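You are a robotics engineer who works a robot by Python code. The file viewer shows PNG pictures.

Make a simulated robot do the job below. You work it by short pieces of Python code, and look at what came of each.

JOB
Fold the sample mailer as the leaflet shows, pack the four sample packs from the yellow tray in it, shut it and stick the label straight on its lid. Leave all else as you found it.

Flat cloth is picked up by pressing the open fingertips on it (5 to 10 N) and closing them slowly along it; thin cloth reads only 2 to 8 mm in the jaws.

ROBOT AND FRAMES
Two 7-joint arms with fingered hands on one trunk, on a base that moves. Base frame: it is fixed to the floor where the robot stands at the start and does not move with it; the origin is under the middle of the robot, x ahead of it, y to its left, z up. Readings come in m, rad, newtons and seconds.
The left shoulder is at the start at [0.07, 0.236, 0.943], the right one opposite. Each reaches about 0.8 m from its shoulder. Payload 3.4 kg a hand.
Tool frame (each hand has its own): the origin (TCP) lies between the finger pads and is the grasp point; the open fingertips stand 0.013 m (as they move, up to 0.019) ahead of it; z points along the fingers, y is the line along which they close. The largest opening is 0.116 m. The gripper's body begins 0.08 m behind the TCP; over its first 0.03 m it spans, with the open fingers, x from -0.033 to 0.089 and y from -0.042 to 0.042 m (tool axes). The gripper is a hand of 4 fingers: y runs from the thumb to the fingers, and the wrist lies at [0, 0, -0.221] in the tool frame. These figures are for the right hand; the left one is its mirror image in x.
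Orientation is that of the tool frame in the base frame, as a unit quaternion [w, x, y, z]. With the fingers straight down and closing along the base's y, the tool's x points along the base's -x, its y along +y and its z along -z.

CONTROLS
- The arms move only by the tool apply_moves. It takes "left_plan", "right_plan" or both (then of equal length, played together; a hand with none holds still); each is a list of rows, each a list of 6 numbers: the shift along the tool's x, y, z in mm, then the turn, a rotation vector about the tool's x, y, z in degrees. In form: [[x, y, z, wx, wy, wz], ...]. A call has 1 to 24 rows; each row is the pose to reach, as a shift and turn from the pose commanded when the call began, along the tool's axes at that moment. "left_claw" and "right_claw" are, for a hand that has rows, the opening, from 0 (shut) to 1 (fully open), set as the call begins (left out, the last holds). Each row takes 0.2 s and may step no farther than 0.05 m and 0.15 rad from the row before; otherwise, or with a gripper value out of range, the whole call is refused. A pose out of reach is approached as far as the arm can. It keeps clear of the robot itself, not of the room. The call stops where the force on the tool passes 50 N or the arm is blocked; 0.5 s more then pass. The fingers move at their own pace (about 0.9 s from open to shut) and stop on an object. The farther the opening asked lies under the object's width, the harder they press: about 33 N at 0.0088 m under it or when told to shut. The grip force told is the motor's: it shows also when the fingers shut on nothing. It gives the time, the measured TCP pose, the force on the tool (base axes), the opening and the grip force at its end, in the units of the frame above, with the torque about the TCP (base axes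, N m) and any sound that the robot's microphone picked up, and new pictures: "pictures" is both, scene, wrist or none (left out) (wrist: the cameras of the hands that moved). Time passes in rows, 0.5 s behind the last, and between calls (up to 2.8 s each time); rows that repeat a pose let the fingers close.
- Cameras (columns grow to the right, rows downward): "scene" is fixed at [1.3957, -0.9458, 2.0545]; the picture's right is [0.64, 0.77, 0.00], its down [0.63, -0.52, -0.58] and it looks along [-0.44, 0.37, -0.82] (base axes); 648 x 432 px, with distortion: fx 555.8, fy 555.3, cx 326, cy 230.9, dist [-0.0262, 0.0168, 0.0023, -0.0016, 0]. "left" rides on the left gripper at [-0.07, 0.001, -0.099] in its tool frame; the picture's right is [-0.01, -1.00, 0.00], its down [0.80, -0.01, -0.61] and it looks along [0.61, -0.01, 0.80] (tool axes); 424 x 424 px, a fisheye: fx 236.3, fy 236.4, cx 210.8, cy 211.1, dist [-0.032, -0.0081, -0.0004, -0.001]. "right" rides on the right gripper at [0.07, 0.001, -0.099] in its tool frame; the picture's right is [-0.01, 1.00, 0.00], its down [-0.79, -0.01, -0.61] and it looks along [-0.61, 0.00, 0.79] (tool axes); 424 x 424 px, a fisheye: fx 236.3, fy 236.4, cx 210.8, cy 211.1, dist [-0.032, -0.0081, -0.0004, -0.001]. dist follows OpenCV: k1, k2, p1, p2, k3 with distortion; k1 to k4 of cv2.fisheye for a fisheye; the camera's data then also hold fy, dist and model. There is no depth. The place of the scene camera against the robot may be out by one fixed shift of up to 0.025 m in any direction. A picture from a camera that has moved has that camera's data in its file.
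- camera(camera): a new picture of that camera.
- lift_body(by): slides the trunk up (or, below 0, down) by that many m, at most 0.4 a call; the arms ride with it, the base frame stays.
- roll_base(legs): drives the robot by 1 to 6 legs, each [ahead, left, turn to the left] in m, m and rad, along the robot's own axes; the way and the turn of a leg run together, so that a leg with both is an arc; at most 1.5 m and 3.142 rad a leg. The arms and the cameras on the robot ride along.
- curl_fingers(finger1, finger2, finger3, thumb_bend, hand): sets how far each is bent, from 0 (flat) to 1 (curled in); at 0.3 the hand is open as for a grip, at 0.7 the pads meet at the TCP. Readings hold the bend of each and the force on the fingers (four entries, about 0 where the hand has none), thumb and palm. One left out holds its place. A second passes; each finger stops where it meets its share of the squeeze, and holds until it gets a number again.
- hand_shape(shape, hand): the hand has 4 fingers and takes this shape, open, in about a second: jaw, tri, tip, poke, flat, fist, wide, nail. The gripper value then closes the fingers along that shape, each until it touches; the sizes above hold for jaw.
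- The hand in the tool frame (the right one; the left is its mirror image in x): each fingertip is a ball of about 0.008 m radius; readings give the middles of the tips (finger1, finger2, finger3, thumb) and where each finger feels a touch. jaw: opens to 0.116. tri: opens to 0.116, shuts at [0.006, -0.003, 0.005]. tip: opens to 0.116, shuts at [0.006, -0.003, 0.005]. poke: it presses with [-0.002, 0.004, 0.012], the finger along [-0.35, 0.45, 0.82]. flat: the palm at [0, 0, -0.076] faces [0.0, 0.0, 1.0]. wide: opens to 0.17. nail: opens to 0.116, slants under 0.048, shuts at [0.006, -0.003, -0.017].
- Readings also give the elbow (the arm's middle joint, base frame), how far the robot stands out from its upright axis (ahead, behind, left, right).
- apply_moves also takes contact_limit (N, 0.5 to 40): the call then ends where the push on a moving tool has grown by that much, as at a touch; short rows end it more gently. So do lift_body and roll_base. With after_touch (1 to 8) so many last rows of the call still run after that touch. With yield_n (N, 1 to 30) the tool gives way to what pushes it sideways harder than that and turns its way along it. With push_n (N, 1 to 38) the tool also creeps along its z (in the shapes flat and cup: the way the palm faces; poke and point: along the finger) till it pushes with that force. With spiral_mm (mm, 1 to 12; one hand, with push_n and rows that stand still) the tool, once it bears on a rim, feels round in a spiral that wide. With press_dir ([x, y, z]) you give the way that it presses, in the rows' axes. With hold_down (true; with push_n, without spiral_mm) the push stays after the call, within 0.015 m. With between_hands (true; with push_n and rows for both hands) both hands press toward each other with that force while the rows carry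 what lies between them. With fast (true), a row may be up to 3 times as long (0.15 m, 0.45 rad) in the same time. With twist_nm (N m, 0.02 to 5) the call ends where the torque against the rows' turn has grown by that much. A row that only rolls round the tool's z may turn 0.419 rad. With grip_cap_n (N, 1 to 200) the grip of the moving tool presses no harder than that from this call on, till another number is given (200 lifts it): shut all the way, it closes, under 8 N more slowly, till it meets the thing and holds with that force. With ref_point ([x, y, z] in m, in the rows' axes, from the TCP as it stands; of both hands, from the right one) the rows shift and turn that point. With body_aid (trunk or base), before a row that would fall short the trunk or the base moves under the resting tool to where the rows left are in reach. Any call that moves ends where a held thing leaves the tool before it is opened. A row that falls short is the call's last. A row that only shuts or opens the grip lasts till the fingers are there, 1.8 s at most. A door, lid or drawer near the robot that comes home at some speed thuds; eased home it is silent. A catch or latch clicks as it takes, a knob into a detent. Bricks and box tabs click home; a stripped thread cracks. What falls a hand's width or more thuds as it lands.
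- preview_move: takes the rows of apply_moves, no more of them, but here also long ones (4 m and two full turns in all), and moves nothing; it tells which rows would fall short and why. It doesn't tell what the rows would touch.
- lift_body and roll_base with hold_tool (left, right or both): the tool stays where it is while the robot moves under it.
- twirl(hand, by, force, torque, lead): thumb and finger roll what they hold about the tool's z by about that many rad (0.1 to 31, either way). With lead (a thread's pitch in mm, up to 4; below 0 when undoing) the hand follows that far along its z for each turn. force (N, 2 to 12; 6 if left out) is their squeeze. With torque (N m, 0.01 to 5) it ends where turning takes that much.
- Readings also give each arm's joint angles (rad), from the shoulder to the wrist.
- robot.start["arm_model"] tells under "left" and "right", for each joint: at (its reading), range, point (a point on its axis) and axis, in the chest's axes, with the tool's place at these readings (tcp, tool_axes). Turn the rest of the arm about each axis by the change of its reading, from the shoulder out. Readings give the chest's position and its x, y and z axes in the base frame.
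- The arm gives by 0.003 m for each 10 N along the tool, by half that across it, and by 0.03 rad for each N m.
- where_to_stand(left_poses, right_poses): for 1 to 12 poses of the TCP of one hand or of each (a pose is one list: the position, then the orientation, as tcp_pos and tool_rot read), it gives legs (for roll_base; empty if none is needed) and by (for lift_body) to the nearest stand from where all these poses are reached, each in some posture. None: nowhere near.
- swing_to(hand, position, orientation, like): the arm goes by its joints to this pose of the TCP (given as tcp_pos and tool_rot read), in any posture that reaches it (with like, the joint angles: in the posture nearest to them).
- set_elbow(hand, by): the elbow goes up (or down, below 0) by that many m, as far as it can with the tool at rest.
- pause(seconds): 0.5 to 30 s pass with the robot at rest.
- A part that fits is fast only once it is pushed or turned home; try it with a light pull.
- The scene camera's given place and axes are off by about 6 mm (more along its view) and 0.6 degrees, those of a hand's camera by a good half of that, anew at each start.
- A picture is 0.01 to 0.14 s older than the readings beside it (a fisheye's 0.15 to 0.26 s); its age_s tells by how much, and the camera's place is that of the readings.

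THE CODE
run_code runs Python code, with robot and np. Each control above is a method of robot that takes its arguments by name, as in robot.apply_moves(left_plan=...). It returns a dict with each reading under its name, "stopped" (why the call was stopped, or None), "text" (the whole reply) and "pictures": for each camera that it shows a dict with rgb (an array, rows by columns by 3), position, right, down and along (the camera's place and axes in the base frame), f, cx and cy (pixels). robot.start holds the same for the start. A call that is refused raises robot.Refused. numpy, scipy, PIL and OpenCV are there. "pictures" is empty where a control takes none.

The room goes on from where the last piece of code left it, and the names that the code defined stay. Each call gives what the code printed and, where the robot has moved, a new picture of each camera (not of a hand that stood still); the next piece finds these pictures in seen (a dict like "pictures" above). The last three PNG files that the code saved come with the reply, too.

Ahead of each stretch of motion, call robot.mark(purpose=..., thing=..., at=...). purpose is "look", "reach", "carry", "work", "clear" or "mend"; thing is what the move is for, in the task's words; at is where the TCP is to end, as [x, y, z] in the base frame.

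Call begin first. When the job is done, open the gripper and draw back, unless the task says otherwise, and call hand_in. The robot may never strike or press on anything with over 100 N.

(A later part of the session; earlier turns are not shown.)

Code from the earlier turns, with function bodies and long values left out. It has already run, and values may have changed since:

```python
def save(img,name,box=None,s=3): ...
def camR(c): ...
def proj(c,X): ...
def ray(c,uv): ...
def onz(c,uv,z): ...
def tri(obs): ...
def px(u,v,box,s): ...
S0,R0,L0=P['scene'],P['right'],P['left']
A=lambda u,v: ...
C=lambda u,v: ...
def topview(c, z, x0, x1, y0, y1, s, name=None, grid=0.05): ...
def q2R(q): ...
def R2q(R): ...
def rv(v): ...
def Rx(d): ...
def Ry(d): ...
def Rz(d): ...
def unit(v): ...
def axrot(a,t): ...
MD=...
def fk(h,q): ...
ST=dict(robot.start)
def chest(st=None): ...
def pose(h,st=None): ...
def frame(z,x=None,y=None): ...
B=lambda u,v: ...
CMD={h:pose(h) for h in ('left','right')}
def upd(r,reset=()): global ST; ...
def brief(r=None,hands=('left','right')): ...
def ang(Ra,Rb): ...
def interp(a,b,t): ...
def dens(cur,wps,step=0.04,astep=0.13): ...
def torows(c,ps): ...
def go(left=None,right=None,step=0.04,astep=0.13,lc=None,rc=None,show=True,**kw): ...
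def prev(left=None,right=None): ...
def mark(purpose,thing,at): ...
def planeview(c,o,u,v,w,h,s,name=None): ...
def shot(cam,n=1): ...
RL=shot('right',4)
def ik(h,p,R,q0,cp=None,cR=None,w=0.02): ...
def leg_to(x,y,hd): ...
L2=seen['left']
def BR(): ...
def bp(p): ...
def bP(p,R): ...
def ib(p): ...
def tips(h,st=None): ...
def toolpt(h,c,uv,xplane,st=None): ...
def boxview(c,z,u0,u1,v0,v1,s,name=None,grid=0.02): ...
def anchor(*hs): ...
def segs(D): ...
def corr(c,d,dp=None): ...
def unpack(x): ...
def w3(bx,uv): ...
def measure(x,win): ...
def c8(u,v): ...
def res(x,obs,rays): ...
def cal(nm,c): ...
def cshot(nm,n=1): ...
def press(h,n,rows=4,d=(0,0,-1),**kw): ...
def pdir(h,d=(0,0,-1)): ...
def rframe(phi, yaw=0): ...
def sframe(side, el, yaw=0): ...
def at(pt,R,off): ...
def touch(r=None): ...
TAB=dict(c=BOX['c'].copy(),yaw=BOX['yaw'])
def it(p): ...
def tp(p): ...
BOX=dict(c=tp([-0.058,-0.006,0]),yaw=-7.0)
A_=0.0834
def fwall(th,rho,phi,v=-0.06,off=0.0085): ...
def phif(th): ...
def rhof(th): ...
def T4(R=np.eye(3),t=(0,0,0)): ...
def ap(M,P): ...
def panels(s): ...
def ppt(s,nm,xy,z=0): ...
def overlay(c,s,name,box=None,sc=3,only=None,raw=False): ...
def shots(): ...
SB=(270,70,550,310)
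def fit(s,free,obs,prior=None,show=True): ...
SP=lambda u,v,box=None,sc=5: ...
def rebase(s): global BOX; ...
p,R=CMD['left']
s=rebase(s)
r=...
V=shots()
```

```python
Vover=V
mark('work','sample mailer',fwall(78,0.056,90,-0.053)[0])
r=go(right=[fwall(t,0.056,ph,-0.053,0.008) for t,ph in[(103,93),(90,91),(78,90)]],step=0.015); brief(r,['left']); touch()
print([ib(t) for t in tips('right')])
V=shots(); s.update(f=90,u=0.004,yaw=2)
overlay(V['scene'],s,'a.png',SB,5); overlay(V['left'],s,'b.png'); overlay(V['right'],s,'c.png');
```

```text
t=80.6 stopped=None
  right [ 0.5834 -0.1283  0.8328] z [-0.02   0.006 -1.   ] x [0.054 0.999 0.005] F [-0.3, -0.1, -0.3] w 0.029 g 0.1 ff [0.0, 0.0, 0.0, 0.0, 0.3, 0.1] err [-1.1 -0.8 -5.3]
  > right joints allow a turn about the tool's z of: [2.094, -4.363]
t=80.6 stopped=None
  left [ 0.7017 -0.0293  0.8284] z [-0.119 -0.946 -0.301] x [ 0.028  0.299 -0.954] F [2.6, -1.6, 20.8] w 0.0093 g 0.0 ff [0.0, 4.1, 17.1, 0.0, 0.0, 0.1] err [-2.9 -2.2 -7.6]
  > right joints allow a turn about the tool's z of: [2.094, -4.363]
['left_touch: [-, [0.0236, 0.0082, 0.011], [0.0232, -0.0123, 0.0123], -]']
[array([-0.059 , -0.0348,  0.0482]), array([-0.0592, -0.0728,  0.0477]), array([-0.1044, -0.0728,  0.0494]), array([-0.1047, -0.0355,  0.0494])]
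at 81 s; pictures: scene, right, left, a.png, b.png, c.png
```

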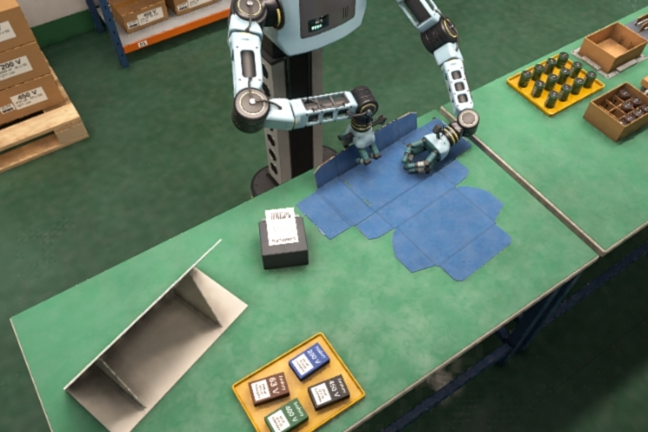

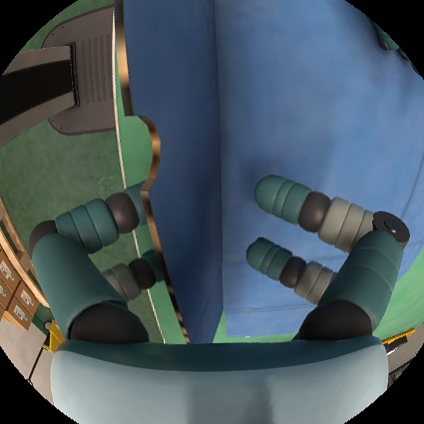

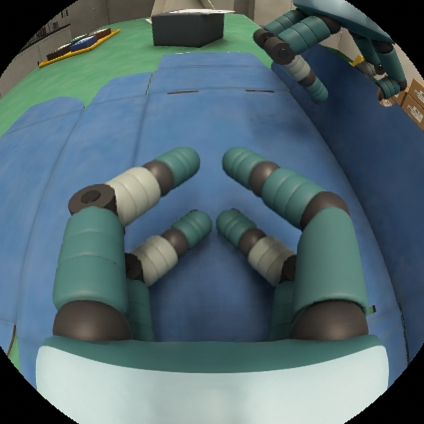

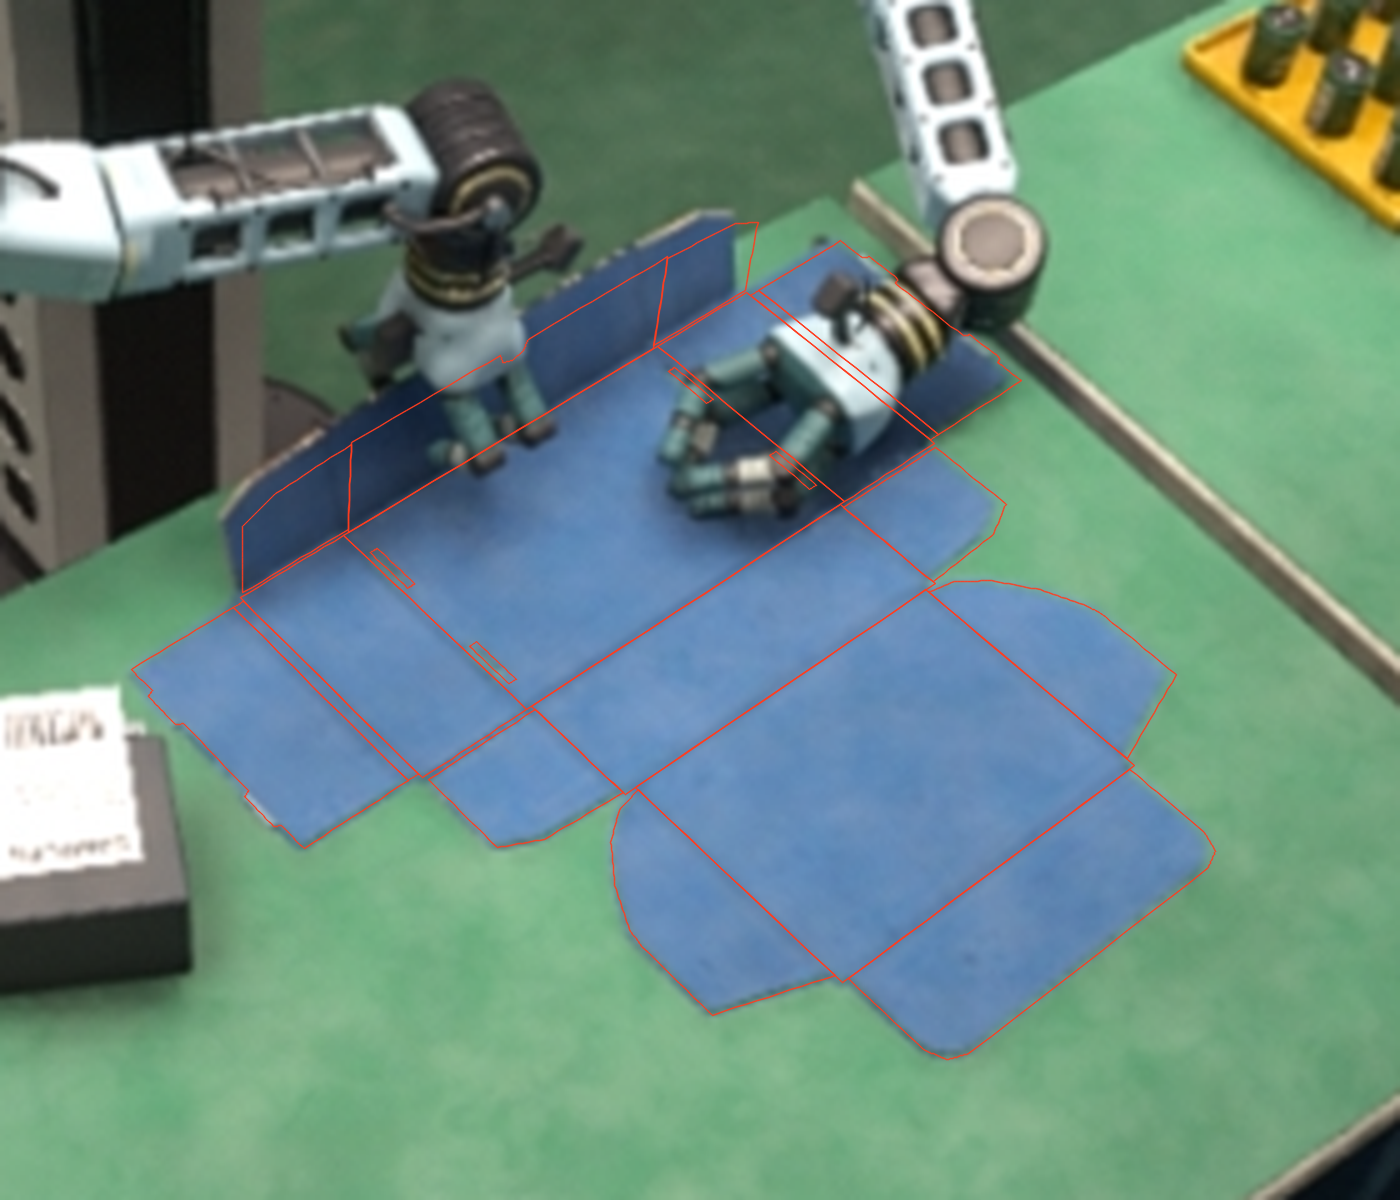

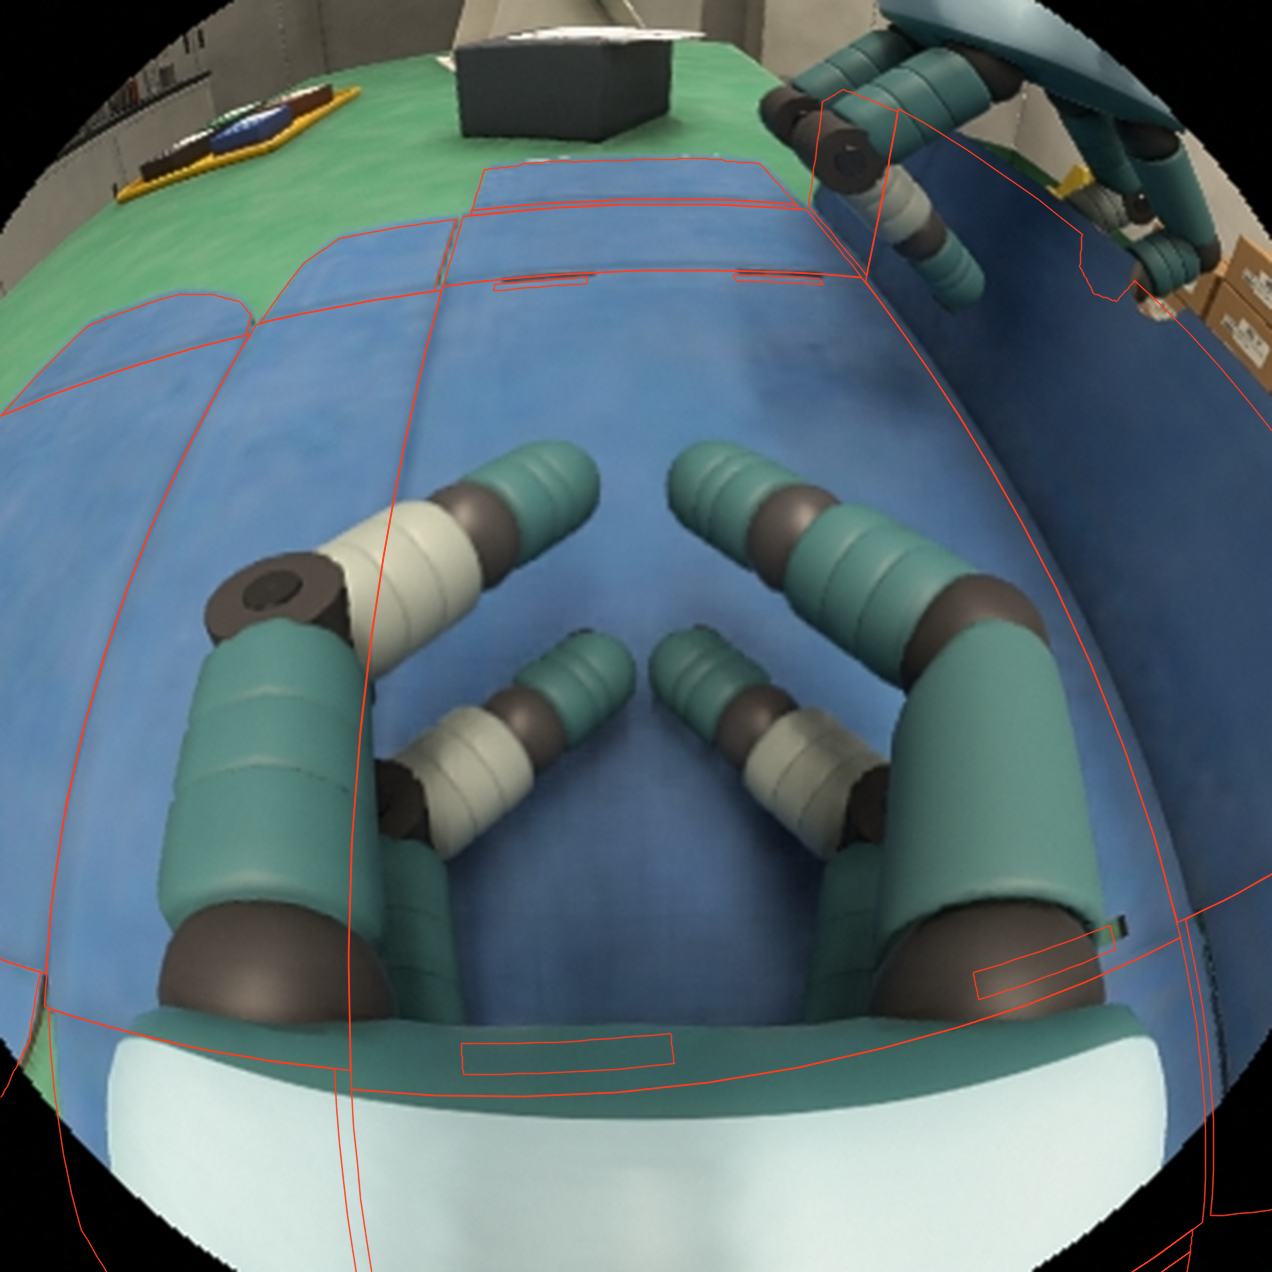

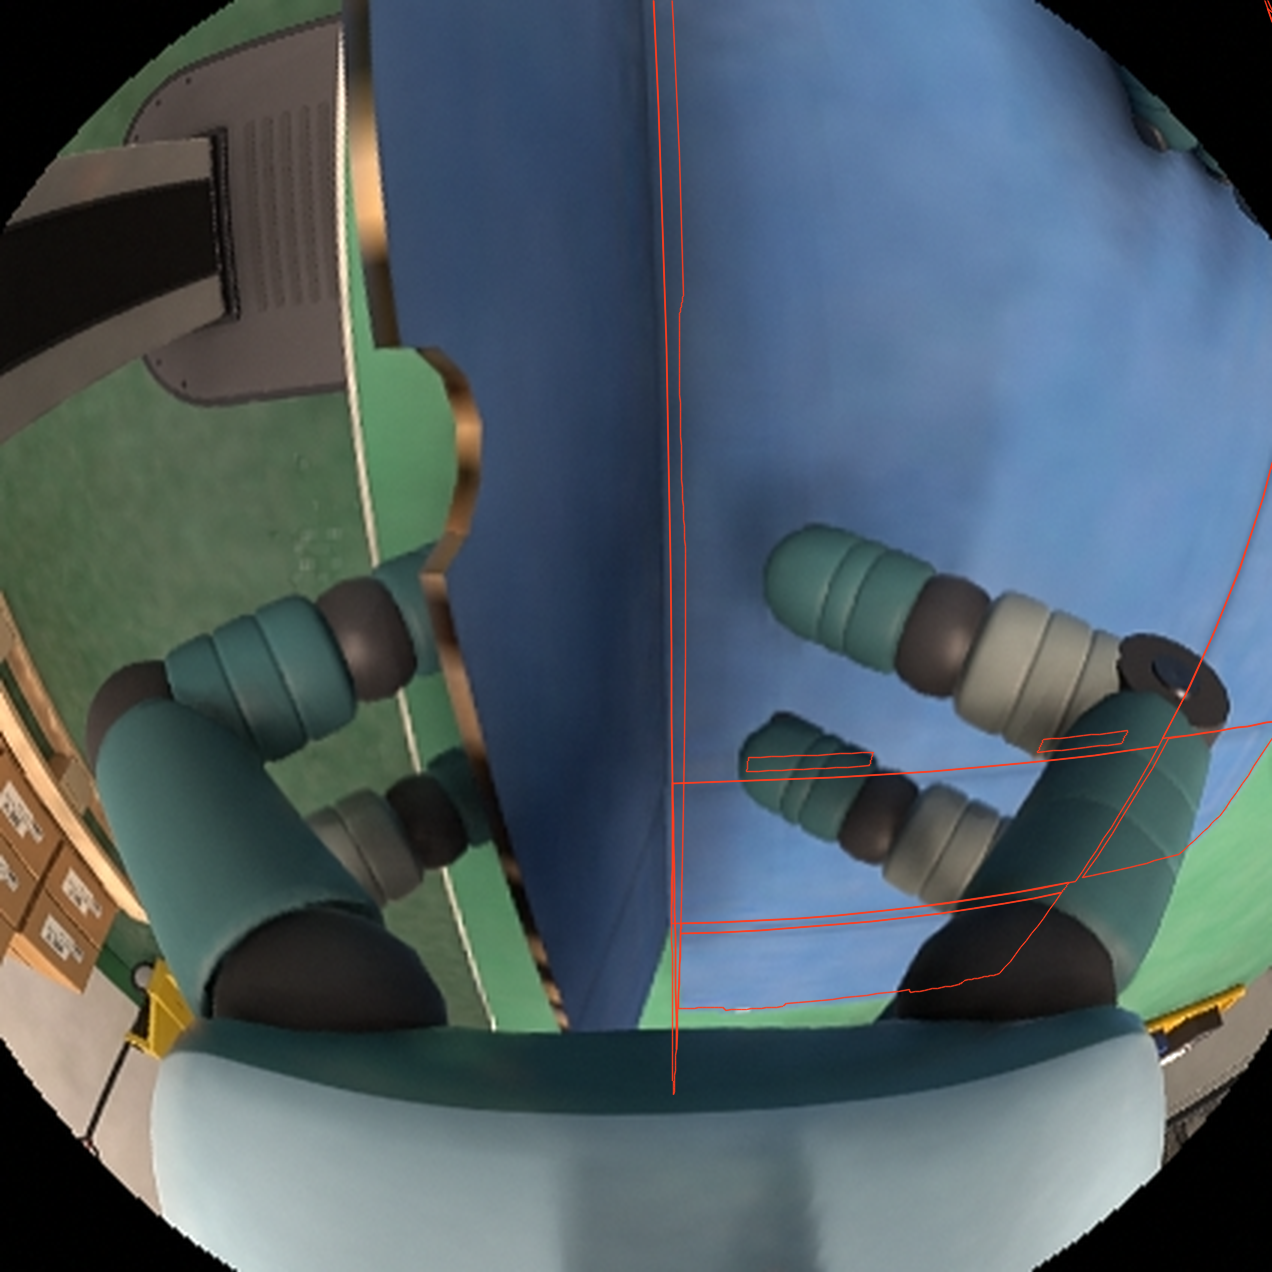

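```python
s['z']=0.0015
S_,L_,R_=V['scene'],V['left'],V['right']
obs=[(S_,'iR',(.0748,.08),SP(304,847)),(S_,'iR',(.0748,-.08),SP(131,670)),(S_,'iL',(.0748,-.08),SP(1018,380)),
(S_,'dR',(.069,.135),SP(710,1013)),(S_,'dL',(.069,-.135),SP(1172,673)),(S_,'bL',(.0801,-.062),SP(1003,503)),(S_,'bR',(.0801,.062),SP(494,846)),
(L_,'base',(-.0455,-.1218),C(780,273)),(L_,'base',(.0455,-.1218),C(550,277)),(L_,'base',(-.063,.1218),C(1124,926)),
(R_,'base',[(-A_,-.1),(-A_,.1)],C(655,200)),(R_,'base',[(-A_,-.1),(-A_,.1)],C(667,700)),(R_,'base',[(A_,-.1),(A_,.1)],C(1240,560)),
(R_,'f',(.079,-.011),C(398,345)),(R_,'f',(.079,.011),C(443,572)),(R_,'f',[(.079,-.1),(.079,.1)],C(370,30)),(R_,'f',[(.079,-.1),(.079,.1)],C(545,950))]
s=fit(s,['u','v','yaw','f','z'],obs)
R_=Vover['right']
so=fit(s,['f'],[(R_,'f',(.079,-.011),C(568,315)),(R_,'f',(.079,.011),C(586,550)),(R_,'f',[(.079,-.1),(.079,.1)],C(551,30)),(R_,'f',[(.079,-.1),(.079,.1)],C(622,900))])
Mf=panels(s)['f'][0]; print([ap(np.linalg.inv(Mf),t) for t in tips('right')])
```

```text
{'u': 0.0025, 'v': -0.0018, 'yaw': 2.2285, 'f': 75.2077, 'z': 0.0007}
res [-0.6  0.3 -0.7 -0.1 -0.3 -0.4 -0.   0.1  0.1 -0.3 -0.3 -0.3  0.1  0.1 -0.1  0.8 -2.4  0.9 -1.8 -0.4  0.8  0.1 -0.5  0.3 -1.9 -0.   1.6 -0.3 -0.5]
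{'f': 113.1361}
res [-0.3 -8.3 -0.  -2.2  0.5 -1. ]
[array([0.0398, 0.0306, 0.0319]), array([0.0396, 0.0685, 0.0301]), array([ 0.0528,  0.0668, -0.0132]), array([ 0.0525,  0.0296, -0.012 ])]
at 81 s; pictures: none, as the robot has not moved
```

```python
s=rebase(s); s['z']=0.001
def fw(t,ro,ph,v): 
    p,R=fwall(t,ro,ph,v,0.010); return (p+[0,0,0.004],R)
mark('work','sample mailer',fw(131,0.056,105,-0.042)[0])
r=go(right=[fw(t,0.056,ph,-0.042) for t,ph in[(82,90),(92,92),(102,95),(111,98),(119,101),(126,103),(131,105)]],step=0.012); brief(r,['left']); touch()
print([ib(t) for t in tips('right')]); Vover=shots()
r=go(right=[fw(t,0.056,ph,-0.042) for t,ph in[(115,100),(98,94),(80,90)]],step=0.02); touch()
V=shots(); s.update(f=90); so=dict(s,f=130)
overlay(V['scene'],s,'a.png',SB,5); overlay(Vover['right'],so,'b.png'); overlay(V['right'],s,'c.png');
```

```text
t=82.6 stopped=None
  right [ 0.6315 -0.1225  0.8279] z [-0.274  0.004 -0.962] x [0.01  1.    0.001] F [-5.8, 0.0, 0.5] w 0.0299 g 0.0 ff [0.0, 0.0, 2.5, 0.1, 2.6, 0.0] err [-1.  -0.1 -4.8]
  > right joints allow a turn about the tool's z of: [2.094, -3.84]
t=82.6 stopped=None
  left [ 0.7006 -0.0275  0.8303] z [-0.119 -0.946 -0.303] x [ 0.031  0.301 -0.953] F [-0.3, 1.6, 22.4] w 0.0104 g 0.0 ff [0.0, 12.5, 9.7, 0.1, 0.1, 0.1] err [-4.  -0.4 -5.7]
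  > right joints allow a turn about the tool's z of: [2.094, -3.84]
['left_touch: [-, [0.0231, 0.0134, 0.0128], [0.0233, -0.0168, 0.0144], -]', 'right_touch: [-, -, [-0.0186, -0.0174, -0.0154], [0.0188, -0.0173, -0.0144]]']
[array([-0.012 , -0.0228,  0.0369]), array([-0.0121, -0.0608,  0.0365]), array([-0.0572, -0.0616,  0.0492]), array([-0.0558, -0.0236,  0.0505])]
t=83.8 stopped=None
  right [ 0.5877 -0.1228  0.8375] z [-0.011  0.    -1.   ] x [ 0.014  1.    -0.   ] F [0.2, 0.6, 0.6] w 0.0279 g 0.0 ff [0.1, 0.0, 0.0, 0.0, 0.1, 0.0] err [-1.3 -1.2 -4.9]
  > right joints allow a turn about the tool's z of: [2.094, -4.189]
['left_touch: [-, [0.0225, 0.0147, 0.0134], [0.0224, -0.017, 0.0143], -]']
at 84 s; pictures: scene, right, a.png, b.png, c.png
```

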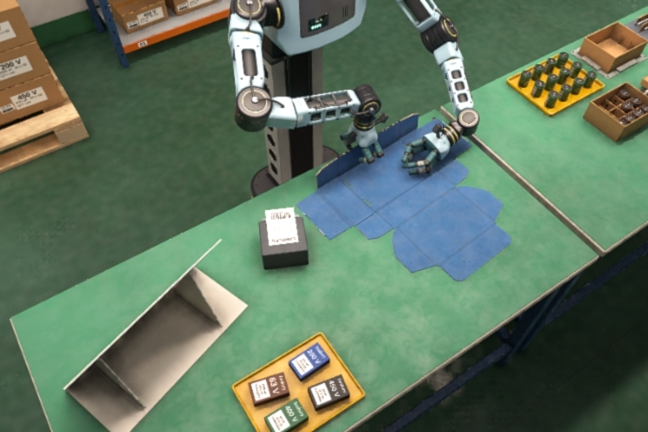

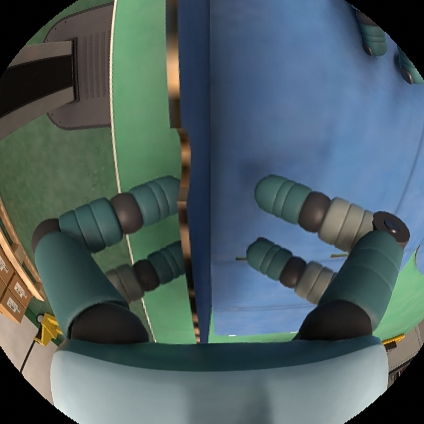

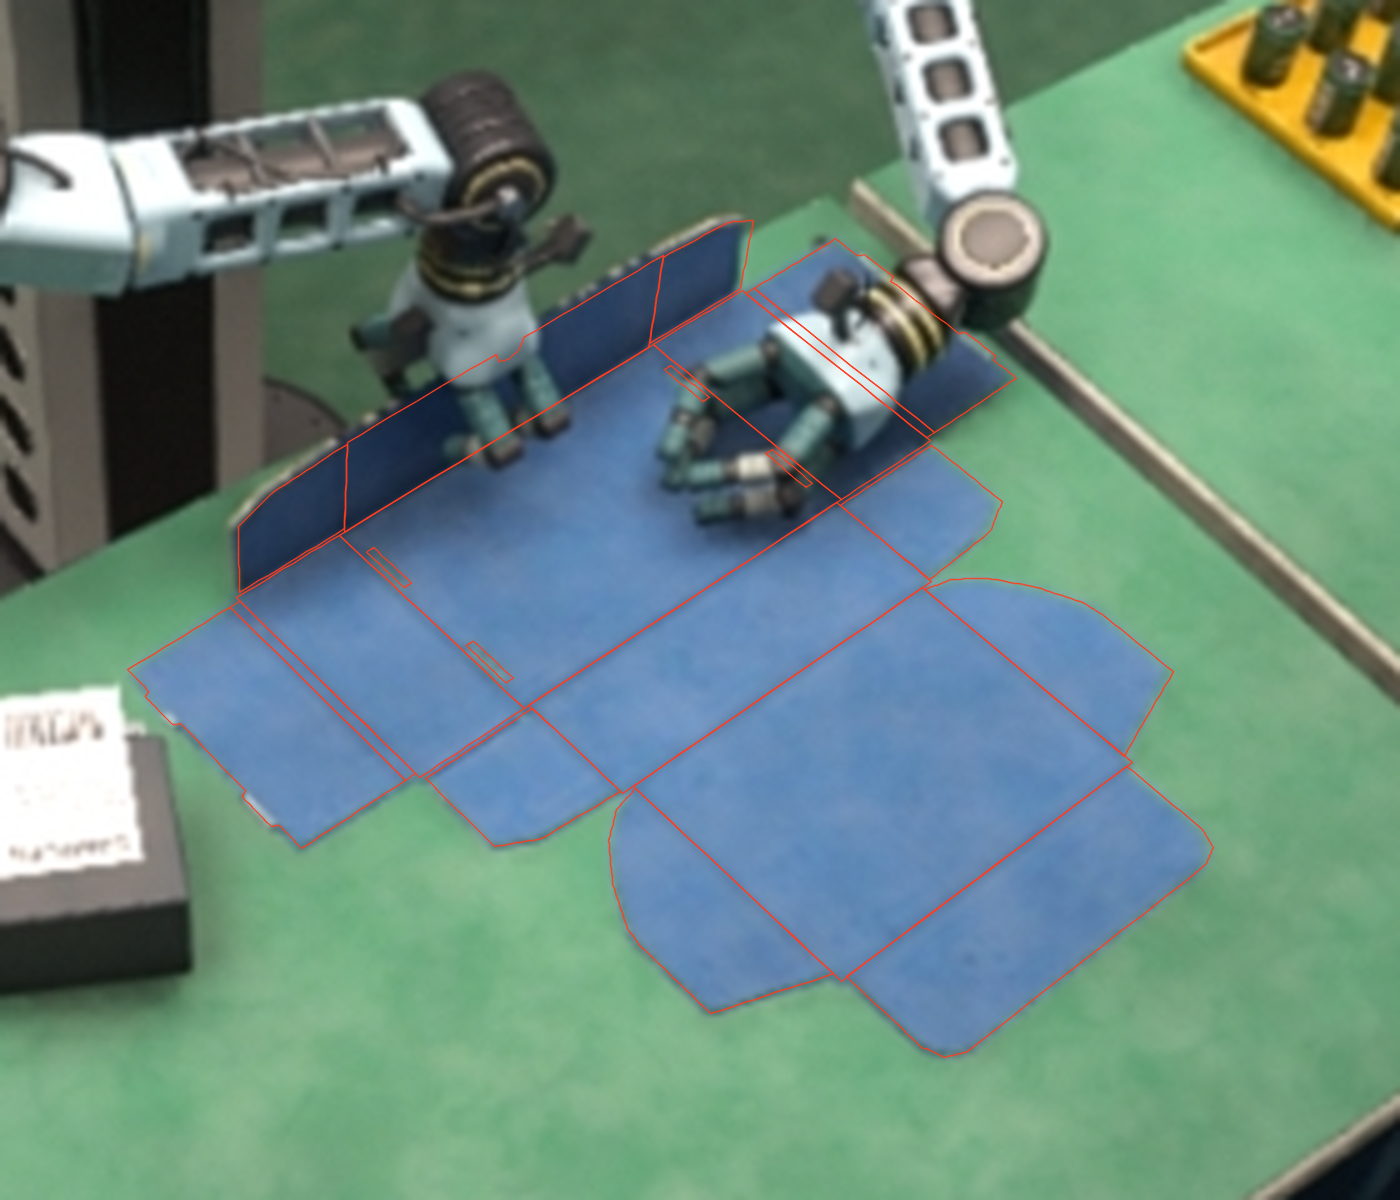

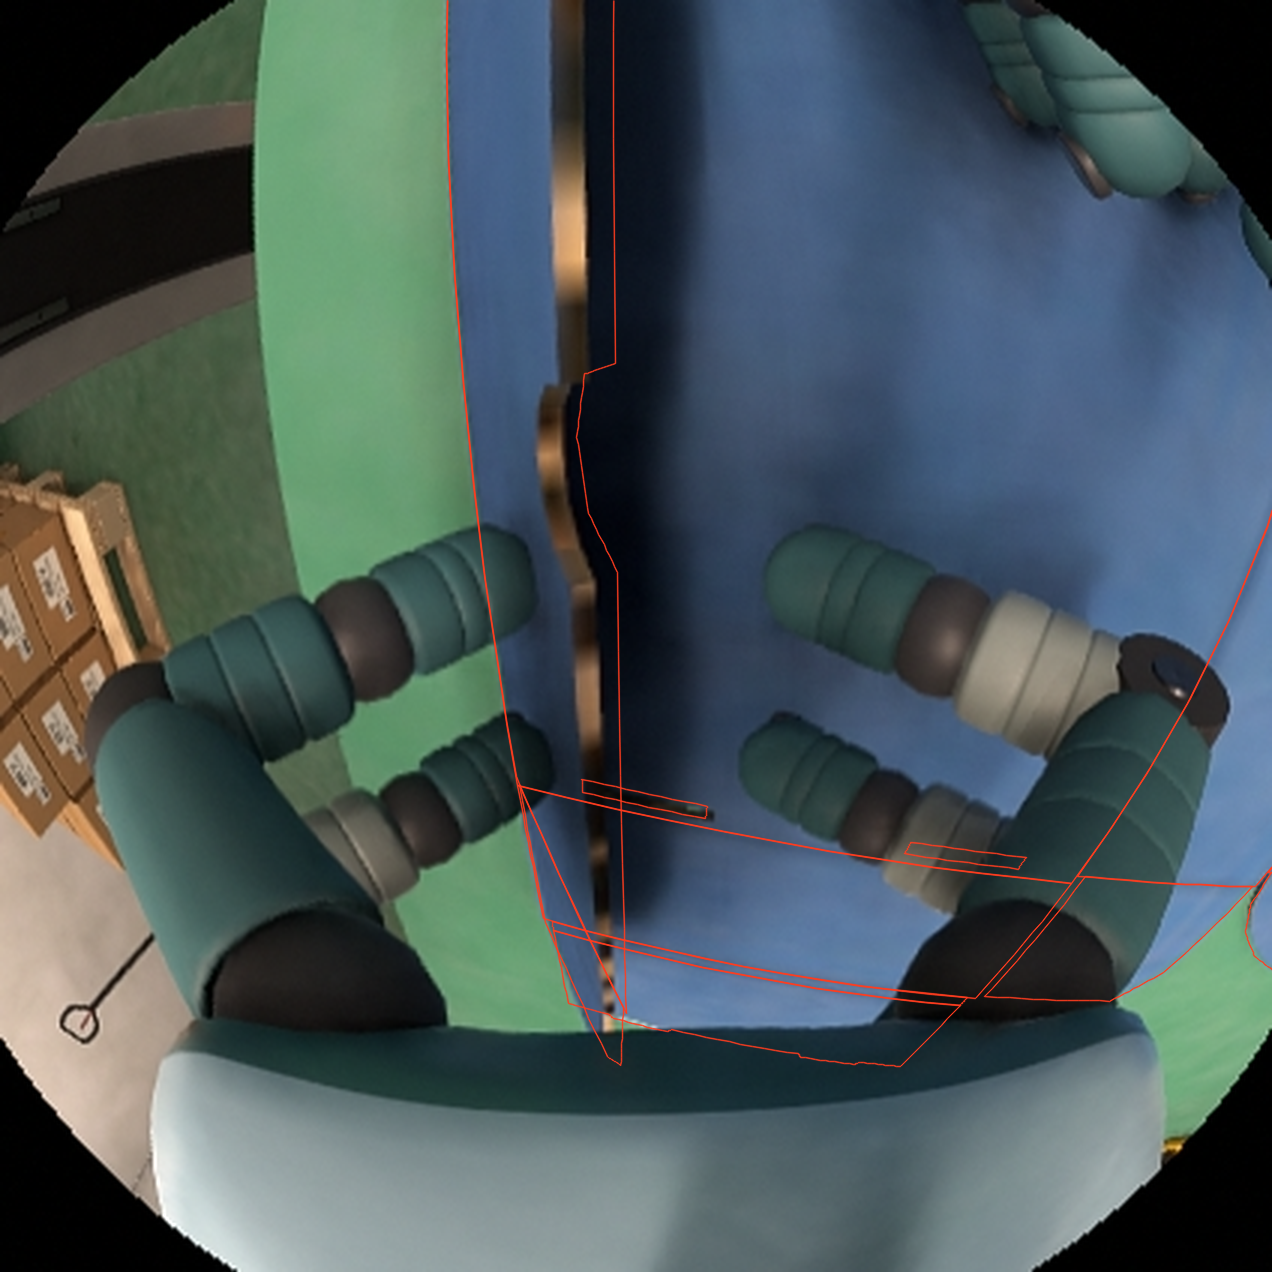

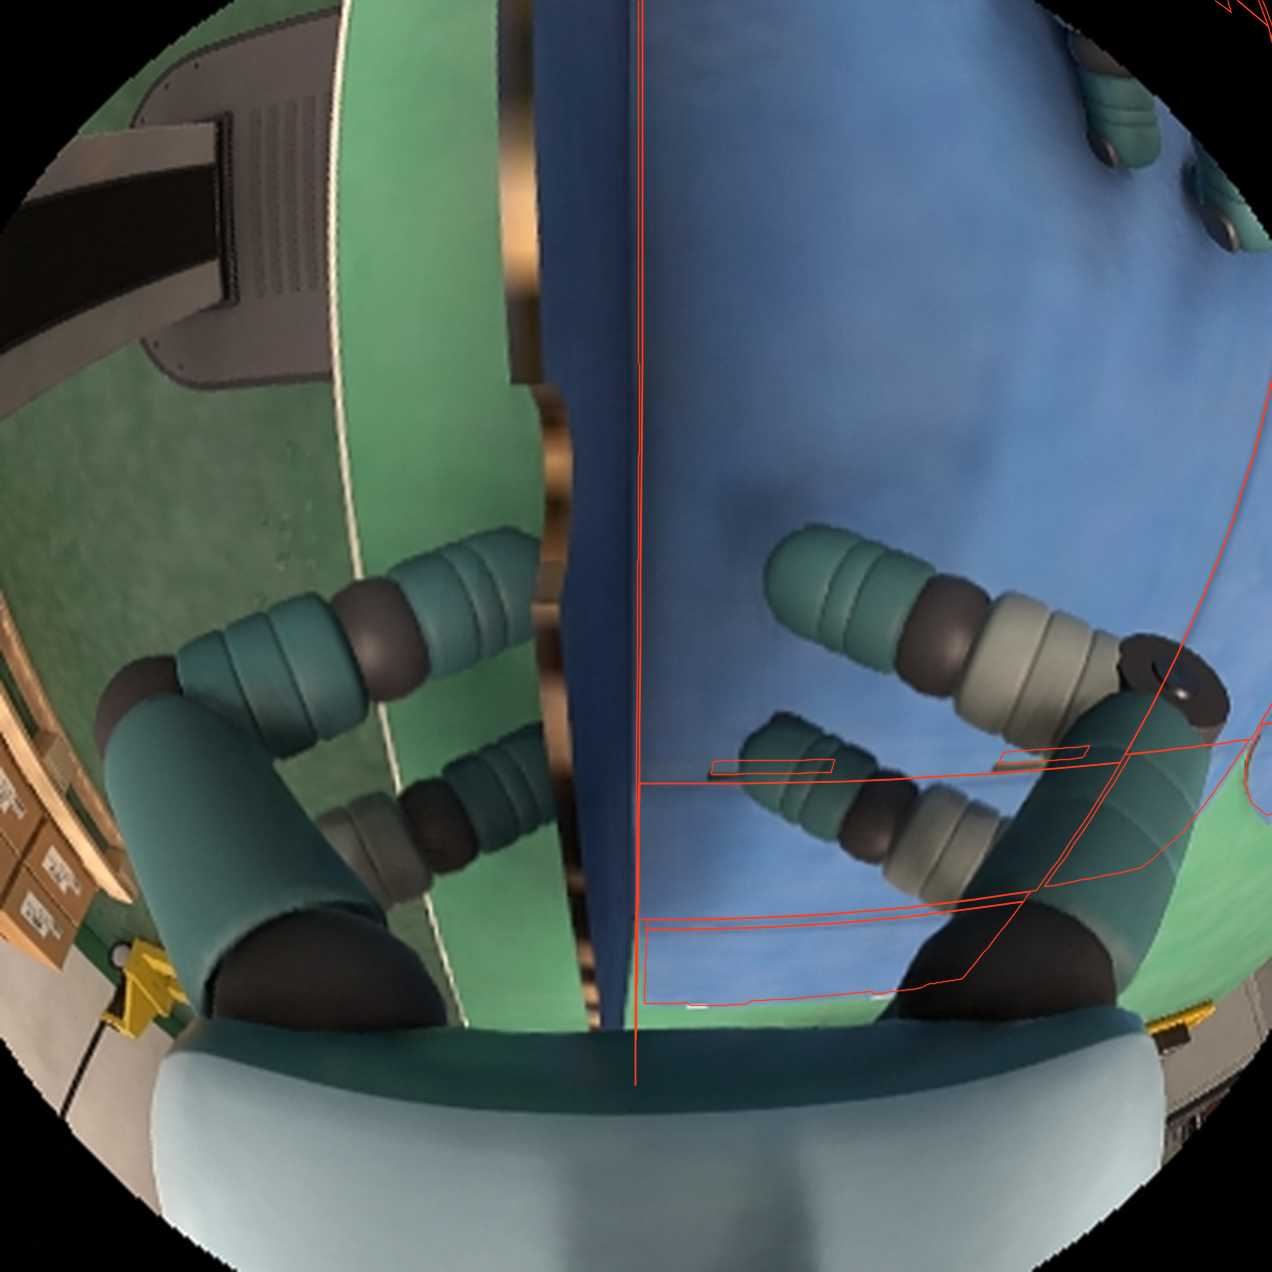

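```python
s['f']=84.5
def tabview(c,z,*a,**k):
    global BOX
    b=BOX; BOX=TAB
    try: return boxview(c,z,*a,**k)
    finally: BOX=b
tabview(cal('scene',S0),0.0,-0.26,0.5,-0.2,0.95,1200,'a.png',0.05)
L2c=cal('left',L2); RLc=cal('right',RL); S0c=cal('scene',S0)
save(S0['rgb'],'b.png',(245,195,325,280),12)
save(RL['rgb'],'c.png',(350,70,424,150),12)
print(it(BOX['c']),BOX['yaw']-TAB['yaw'])
```

```text
[-0.052  -0.0101  0.    ] 4.631110153863831
at 84 s; pictures: a.png, b.png, c.png
```

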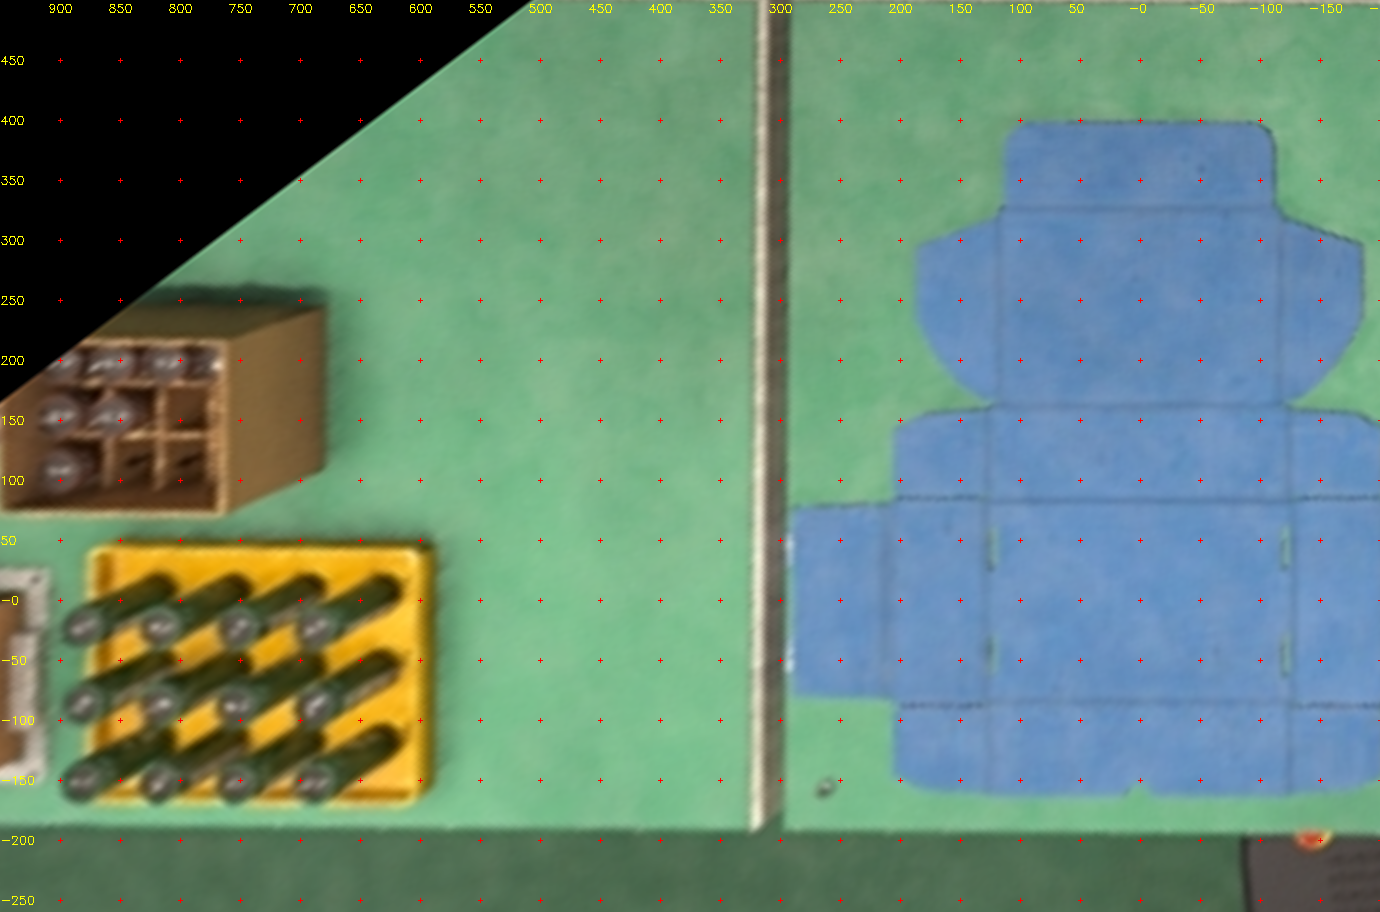

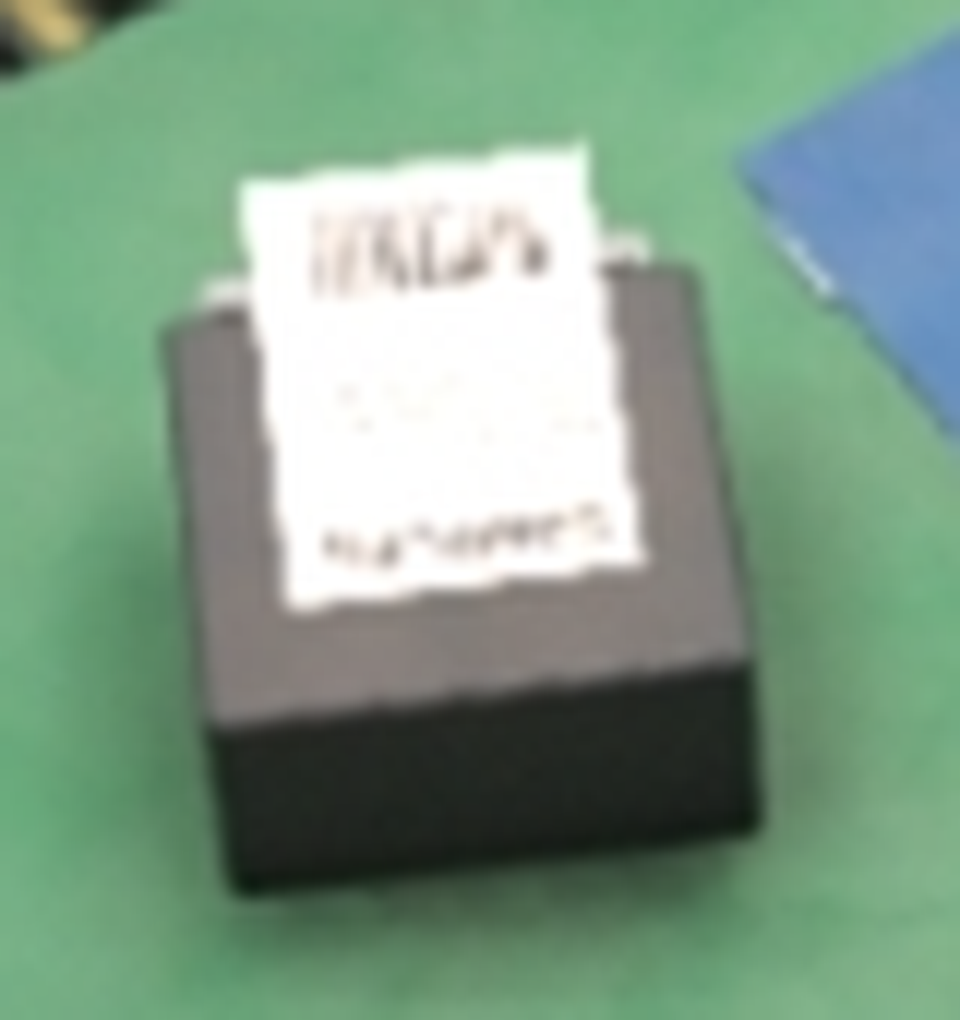

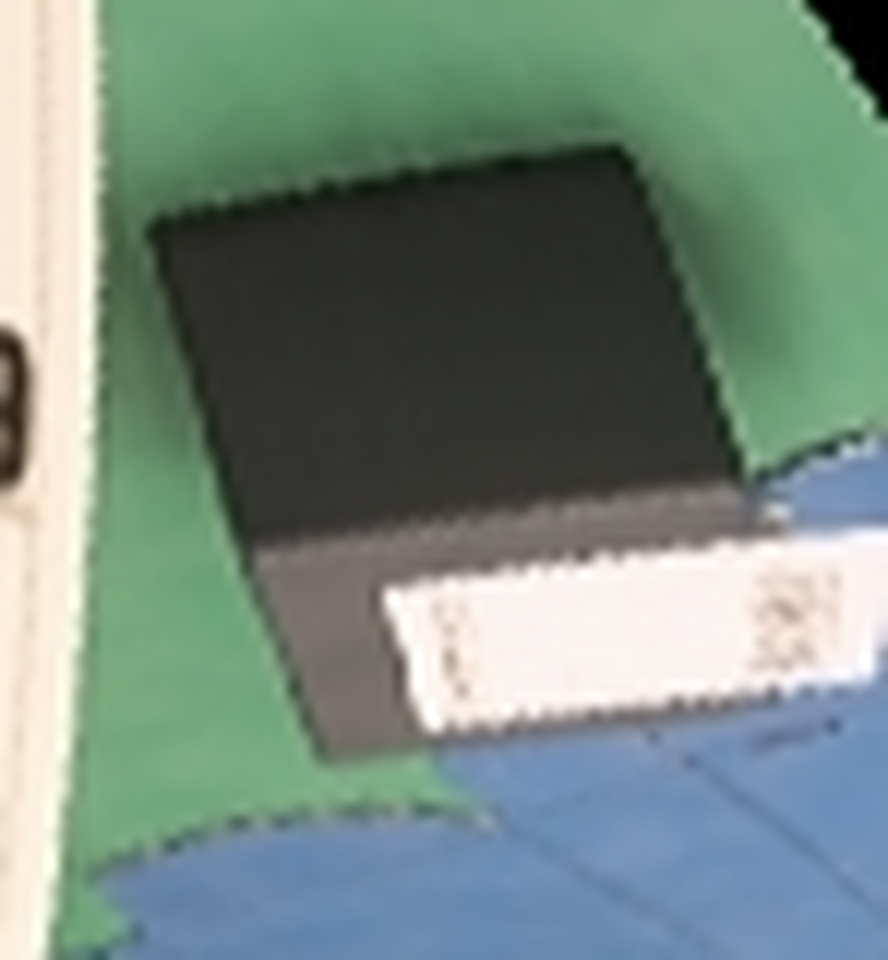

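```python
OLD=BOX; NEW=dict(c=tp([-0.143,0.06,0]),yaw=TAB['yaw'])
def fp(F,p,R): return (F['c']+Rz(F['yaw'])@np.array(p,float),Rz(F['yaw'])@R)
def rot_about(P,o,Rr): return (np.array(o)+Rr@(P[0]-np.array(o)),Rr@P[1])
def loc(pt,R,off): return (np.array(pt,float)-R@np.array(off,float),R)
LOW=np.array([0.019,0,0.005])
def lidcage(th,roll,rho=0.145,v=0.15,el=14,yaw=8,off=0.010):
    t=np.radians(th); R=Ry(-roll)@sframe(1,el,yaw)
    return loc([A_+rho*np.cos(t)+off*np.sin(t),v,0.002+rho*np.sin(t)-off*np.cos(t)],R,LOW)
grip=loc([-0.0898,-0.042,0.056],rframe(88),[0,0,-0.0175])
lifted=rot_about(grip,[0.399,0,0],Ry(14)); lifted=(lifted[0],Ry(4)@lifted[1])
T=[('right','lift',lifted),('right','down',grip),('right','hold',loc([0.01,-0.02,0.01],rframe(80),[0,0,0.005])),('right','hold2',loc([0,-0.215,0.01],sframe(-1,45),[-0.019,0,0.005]))]
T+=[('left','wait',lidcage(9,-10,v=0.225))]+[('left',str(t),lidcage(t,ro)) for t,ro in[(9,-10),(45,30),(90,70),(140,115)]]
cp,cR=chest()
for d,dz in[(0,0),(0,-0.08),(0.05,0),(0.05,-0.05),(0.08,0)]:
    out=[]
    for h,k,P_ in T:
        p,R=fp(NEW,*P_); q,e,a,m,pts=ik(h,p,R,ST[h+'_joint angles'],cp+cR@[d,0,dz],cR); out.append('%s:%s'%(k,'%.2f(j%d)'%(m,1+np.argmin(np.minimum(q-MD[h]['rng'][:,0],MD[h]['rng'][:,1]-q))) if e<0.003 and a<0.02 else 'X%.0f'%(e*1000)))
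    print(d,dz,out)
print(robot.where_to_stand(left_poses=[list(map(float,fp(NEW,*P_)[0]))+R2q(fp(NEW,*P_)[1]) for h,k,P_ in T if h=='left'],right_poses=[list(map(float,fp(NEW,*P_)[0]))+R2q(fp(NEW,*P_)[1]) for h,k,P_ in T if h=='right'])['text'])
print(ST['chest position'])
```

```text
0 0 ['lift:0.54(j6)', 'down:0.46(j4)', 'hold:0.58(j6)', 'hold2:0.61(j4)', 'wait:X70', '9:X50', '45:0.53(j6)', '90:0.56(j6)', '140:0.35(j6)']
0 -0.08 ['lift:0.46(j6)', 'down:0.37(j4)', 'hold:0.58(j6)', 'hold2:0.44(j4)', 'wait:X42', '9:X22', '45:0.56(j6)', '90:0.59(j6)', '140:0.41(j6)']
0.05 0 ['lift:0.48(j4)', 'down:0.34(j4)', 'hold:0.54(j6)', 'hold2:0.44(j4)', 'wait:X35', '9:X14', '45:0.58(j6)', '90:0.56(j6)', '140:0.34(j6)']
0.05 -0.05 ['lift:0.48(j4)', 'down:0.27(j4)', 'hold:0.54(j4)', 'hold2:0.32(j4)', 'wait:X19', '9:0.41(j6)', '45:0.60(j6)', '90:0.58(j6)', '140:0.37(j6)']
0.08 0 ['lift:0.38(j4)', 'down:0.28(j4)', 'hold:0.52(j6)', 'hold2:0.34(j4)', 'wait:X18', '9:0.43(j6)', '45:0.60(j6)', '90:0.56(j6)', '140:0.33(j6)']
legs: [[0.075, 0.075, 0.0], [0.0, 0.0, -0.262]]
by: -0.1
[0.2003, -0.0155, 1.1949]
at 84 s; pictures: scene
```

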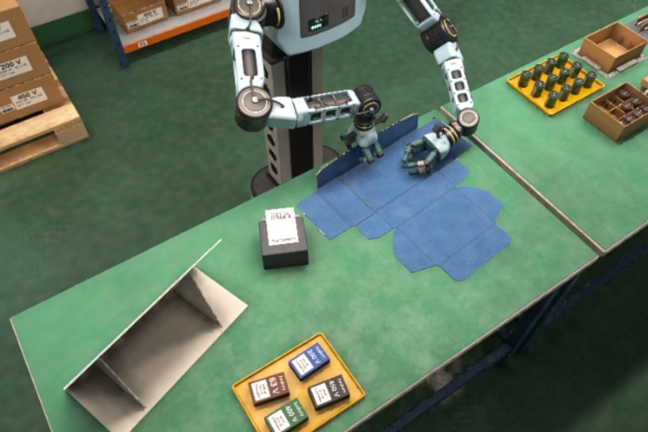

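```python
def chk(T,F,stands):
    cp,cR=chest()
    for d,l,tn,dz in stands:
        out=[]
        for h,k,P_ in T:
            p,R=fp(F,*P_); q,e,a,m,pts=ik(h,p,R,ST[h+'_joint angles'],cp+cR@[d,l,dz],Rz(np.degrees(tn))@cR); out.append('%s:%s'%(k,'%.2f(j%d,e%.1f)'%(m,1+np.argmin(np.minimum(q-MD[h]['rng'][:,0],MD[h]['rng'][:,1]-q)),q[3]) if e<0.003 and a<0.02 else 'X%.0f'%(e*1000)))
        print((d,l,tn,dz),' '.join(out))
T=T[:4]+[('left','wait',lidcage(9,-10,v=0.21,yaw=14))]+[('left',str(t),lidcage(t,ro,yaw=y)) for t,ro,y in[(9,-10,14),(45,30,12),(90,70,8),(140,115,5)]]
chk(T,NEW,[(0.06,0.07,-0.2,0),(0.05,0.07,-0.25,0),(0.06,0.09,-0.25,0),(0.04,0.06,-0.2,-0.06),(0.07,0.06,0,-0.05)])
```

```text
(0.06, 0.07, -0.2, 0) lift:0.45(j4,e2.1) down:0.27(j4,e2.2) hold:0.56(j6,e1.9) hold2:0.65(j4,e1.9) wait:0.58(j6,e1.0) 9:0.70(j6,e1.1) 45:0.76(j6,e1.6) 90:0.52(j4,e2.0) 140:0.42(j6,e1.9)
(0.05, 0.07, -0.25, 0) lift:0.54(j4,e2.0) down:0.33(j4,e2.2) hold:0.57(j6,e1.9) hold2:0.73(j4,e1.8) wait:0.57(j6,e1.0) 9:0.69(j6,e1.1) 45:0.74(j6,e1.6) 90:0.53(j4,e2.0) 140:0.41(j6,e1.9)
(0.06, 0.09, -0.25, 0) lift:0.46(j4,e2.1) down:0.26(j4,e2.3) hold:0.57(j6,e1.9) hold2:0.73(j4,e1.8) wait:0.62(j6,e1.1) 9:0.74(j6,e1.2) 45:0.80(j6,e1.7) 90:0.47(j4,e2.0) 140:0.43(j1,e1.9)
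(0.04, 0.06, -0.2, -0.06) lift:0.49(j6,e2.0) down:0.27(j4,e2.2) hold:0.57(j4,e1.9) hold2:0.58(j4,e1.9) wait:0.56(j6,e1.1) 9:0.68(j6,e1.2) 45:0.75(j6,e1.7) 90:0.43(j4,e2.1) 140:0.44(j6,e2.1)
(0.07, 0.06, 0, -0.05) lift:0.25(j4,e2.3) down:0.04(j4,e2.5) hold:0.31(j4,e2.2) hold2:0.34(j4,e2.2) wait:0.58(j6,e1.0) 9:0.70(j6,e1.1) 45:0.79(j6,e1.6) 90:0.48(j4,e2.0) 140:0.49(j6,e2.0)
at 84 s; pictures: none, as the robot has not moved
```

```python
def soft(*hs,g=0.6):
    for h in hs: CMD[h]=interp(CMD[h],pose(h),g)
anchor('left','right'); p,R=CMD['left']
G0=fp(OLD,*grip)
mark('reach','sample mailer',G0[0])
r=go(left=[(p+[0,0,0.03],R),(p+BR()@[0.02,0.08,0.09],R),(p+BR()@[0.04,0.17,0.13],R)],right=[G0]*3,rc=0,grip_cap_n=14,step=0.04)
print(r['right_fingertips']); touch()
r=upd(robot.roll_base(legs=[[0.034,0.065,-0.22]],hold_tool='right'),('left','right')); brief(r); print(r['robot x, y, heading'],r['chest position'])
print(ib(pose('right')[0]),ib(G0[0]))
```

```text
t=86.5 stopped=None
  left [0.7399 0.1409 0.9529] z [-0.124 -0.941 -0.315] x [ 0.027  0.314 -0.949] F [0.9, -0.4, 0.4] w 0.0098 g 0.1 ff [0.0, 0.0, 0.0, 0.0, 0.1, 0.0] err [-3.6 -1.1 -7.5]
  right [ 0.5818 -0.1206  0.8406] z [ 0.025 -0.    -1.   ] x [0.023 1.    0.   ] F [0.4, 0.3, -0.5] w 0.0011 g 14.3 ff [10.1, 10.6, 11.1, 0.0, 9.4, 0.0] err [1.2 0.9 0.6]
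  > left joints allow a turn about the tool's z of: [2.967, -3.316]
  > right joints allow a turn about the tool's z of: [2.094, -4.363]
[[0.0194, 0.0065, -0.0193], [-0.0185, 0.0079, -0.0191], [-0.0189, -0.007, -0.0181], [0.019, -0.008, -0.0193]]
['right_touch: [[0.019, 0.0017, -0.0181], [-0.0192, 0.0009, -0.018], [-0.0187, -0.0018, -0.0188], [0.0177, -0.0023, -0.02]]']
t=89.0 stopped=None
  left [0.8045 0.0763 0.9544] z [-0.325 -0.892 -0.314] x [ 0.096  0.299 -0.949] F [-0.5, 0.8, -0.3] w 0.0098 g 0.0 ff [0.0, 0.1, 0.0, 0.0, 0.1, 0.0] err [0. 0. 0.]
  right [ 0.5804 -0.1224  0.8404] z [ 0.025 -0.    -1.   ] x [0.017 1.    0.   ] F [-0.4, -1.0, 0.2] w 0.001 g 13.3 ff [10.5, 10.3, 11.3, 0.0, 9.5, 0.0] err [0. 0. 0.]
[0.2418, 0.0416, -0.287] [0.2469, 0.0397, 1.1949]
[-0.0894 -0.0429  0.0389] [-0.0892 -0.042   0.0385]
at 89 s; pictures: scene, right, left
```

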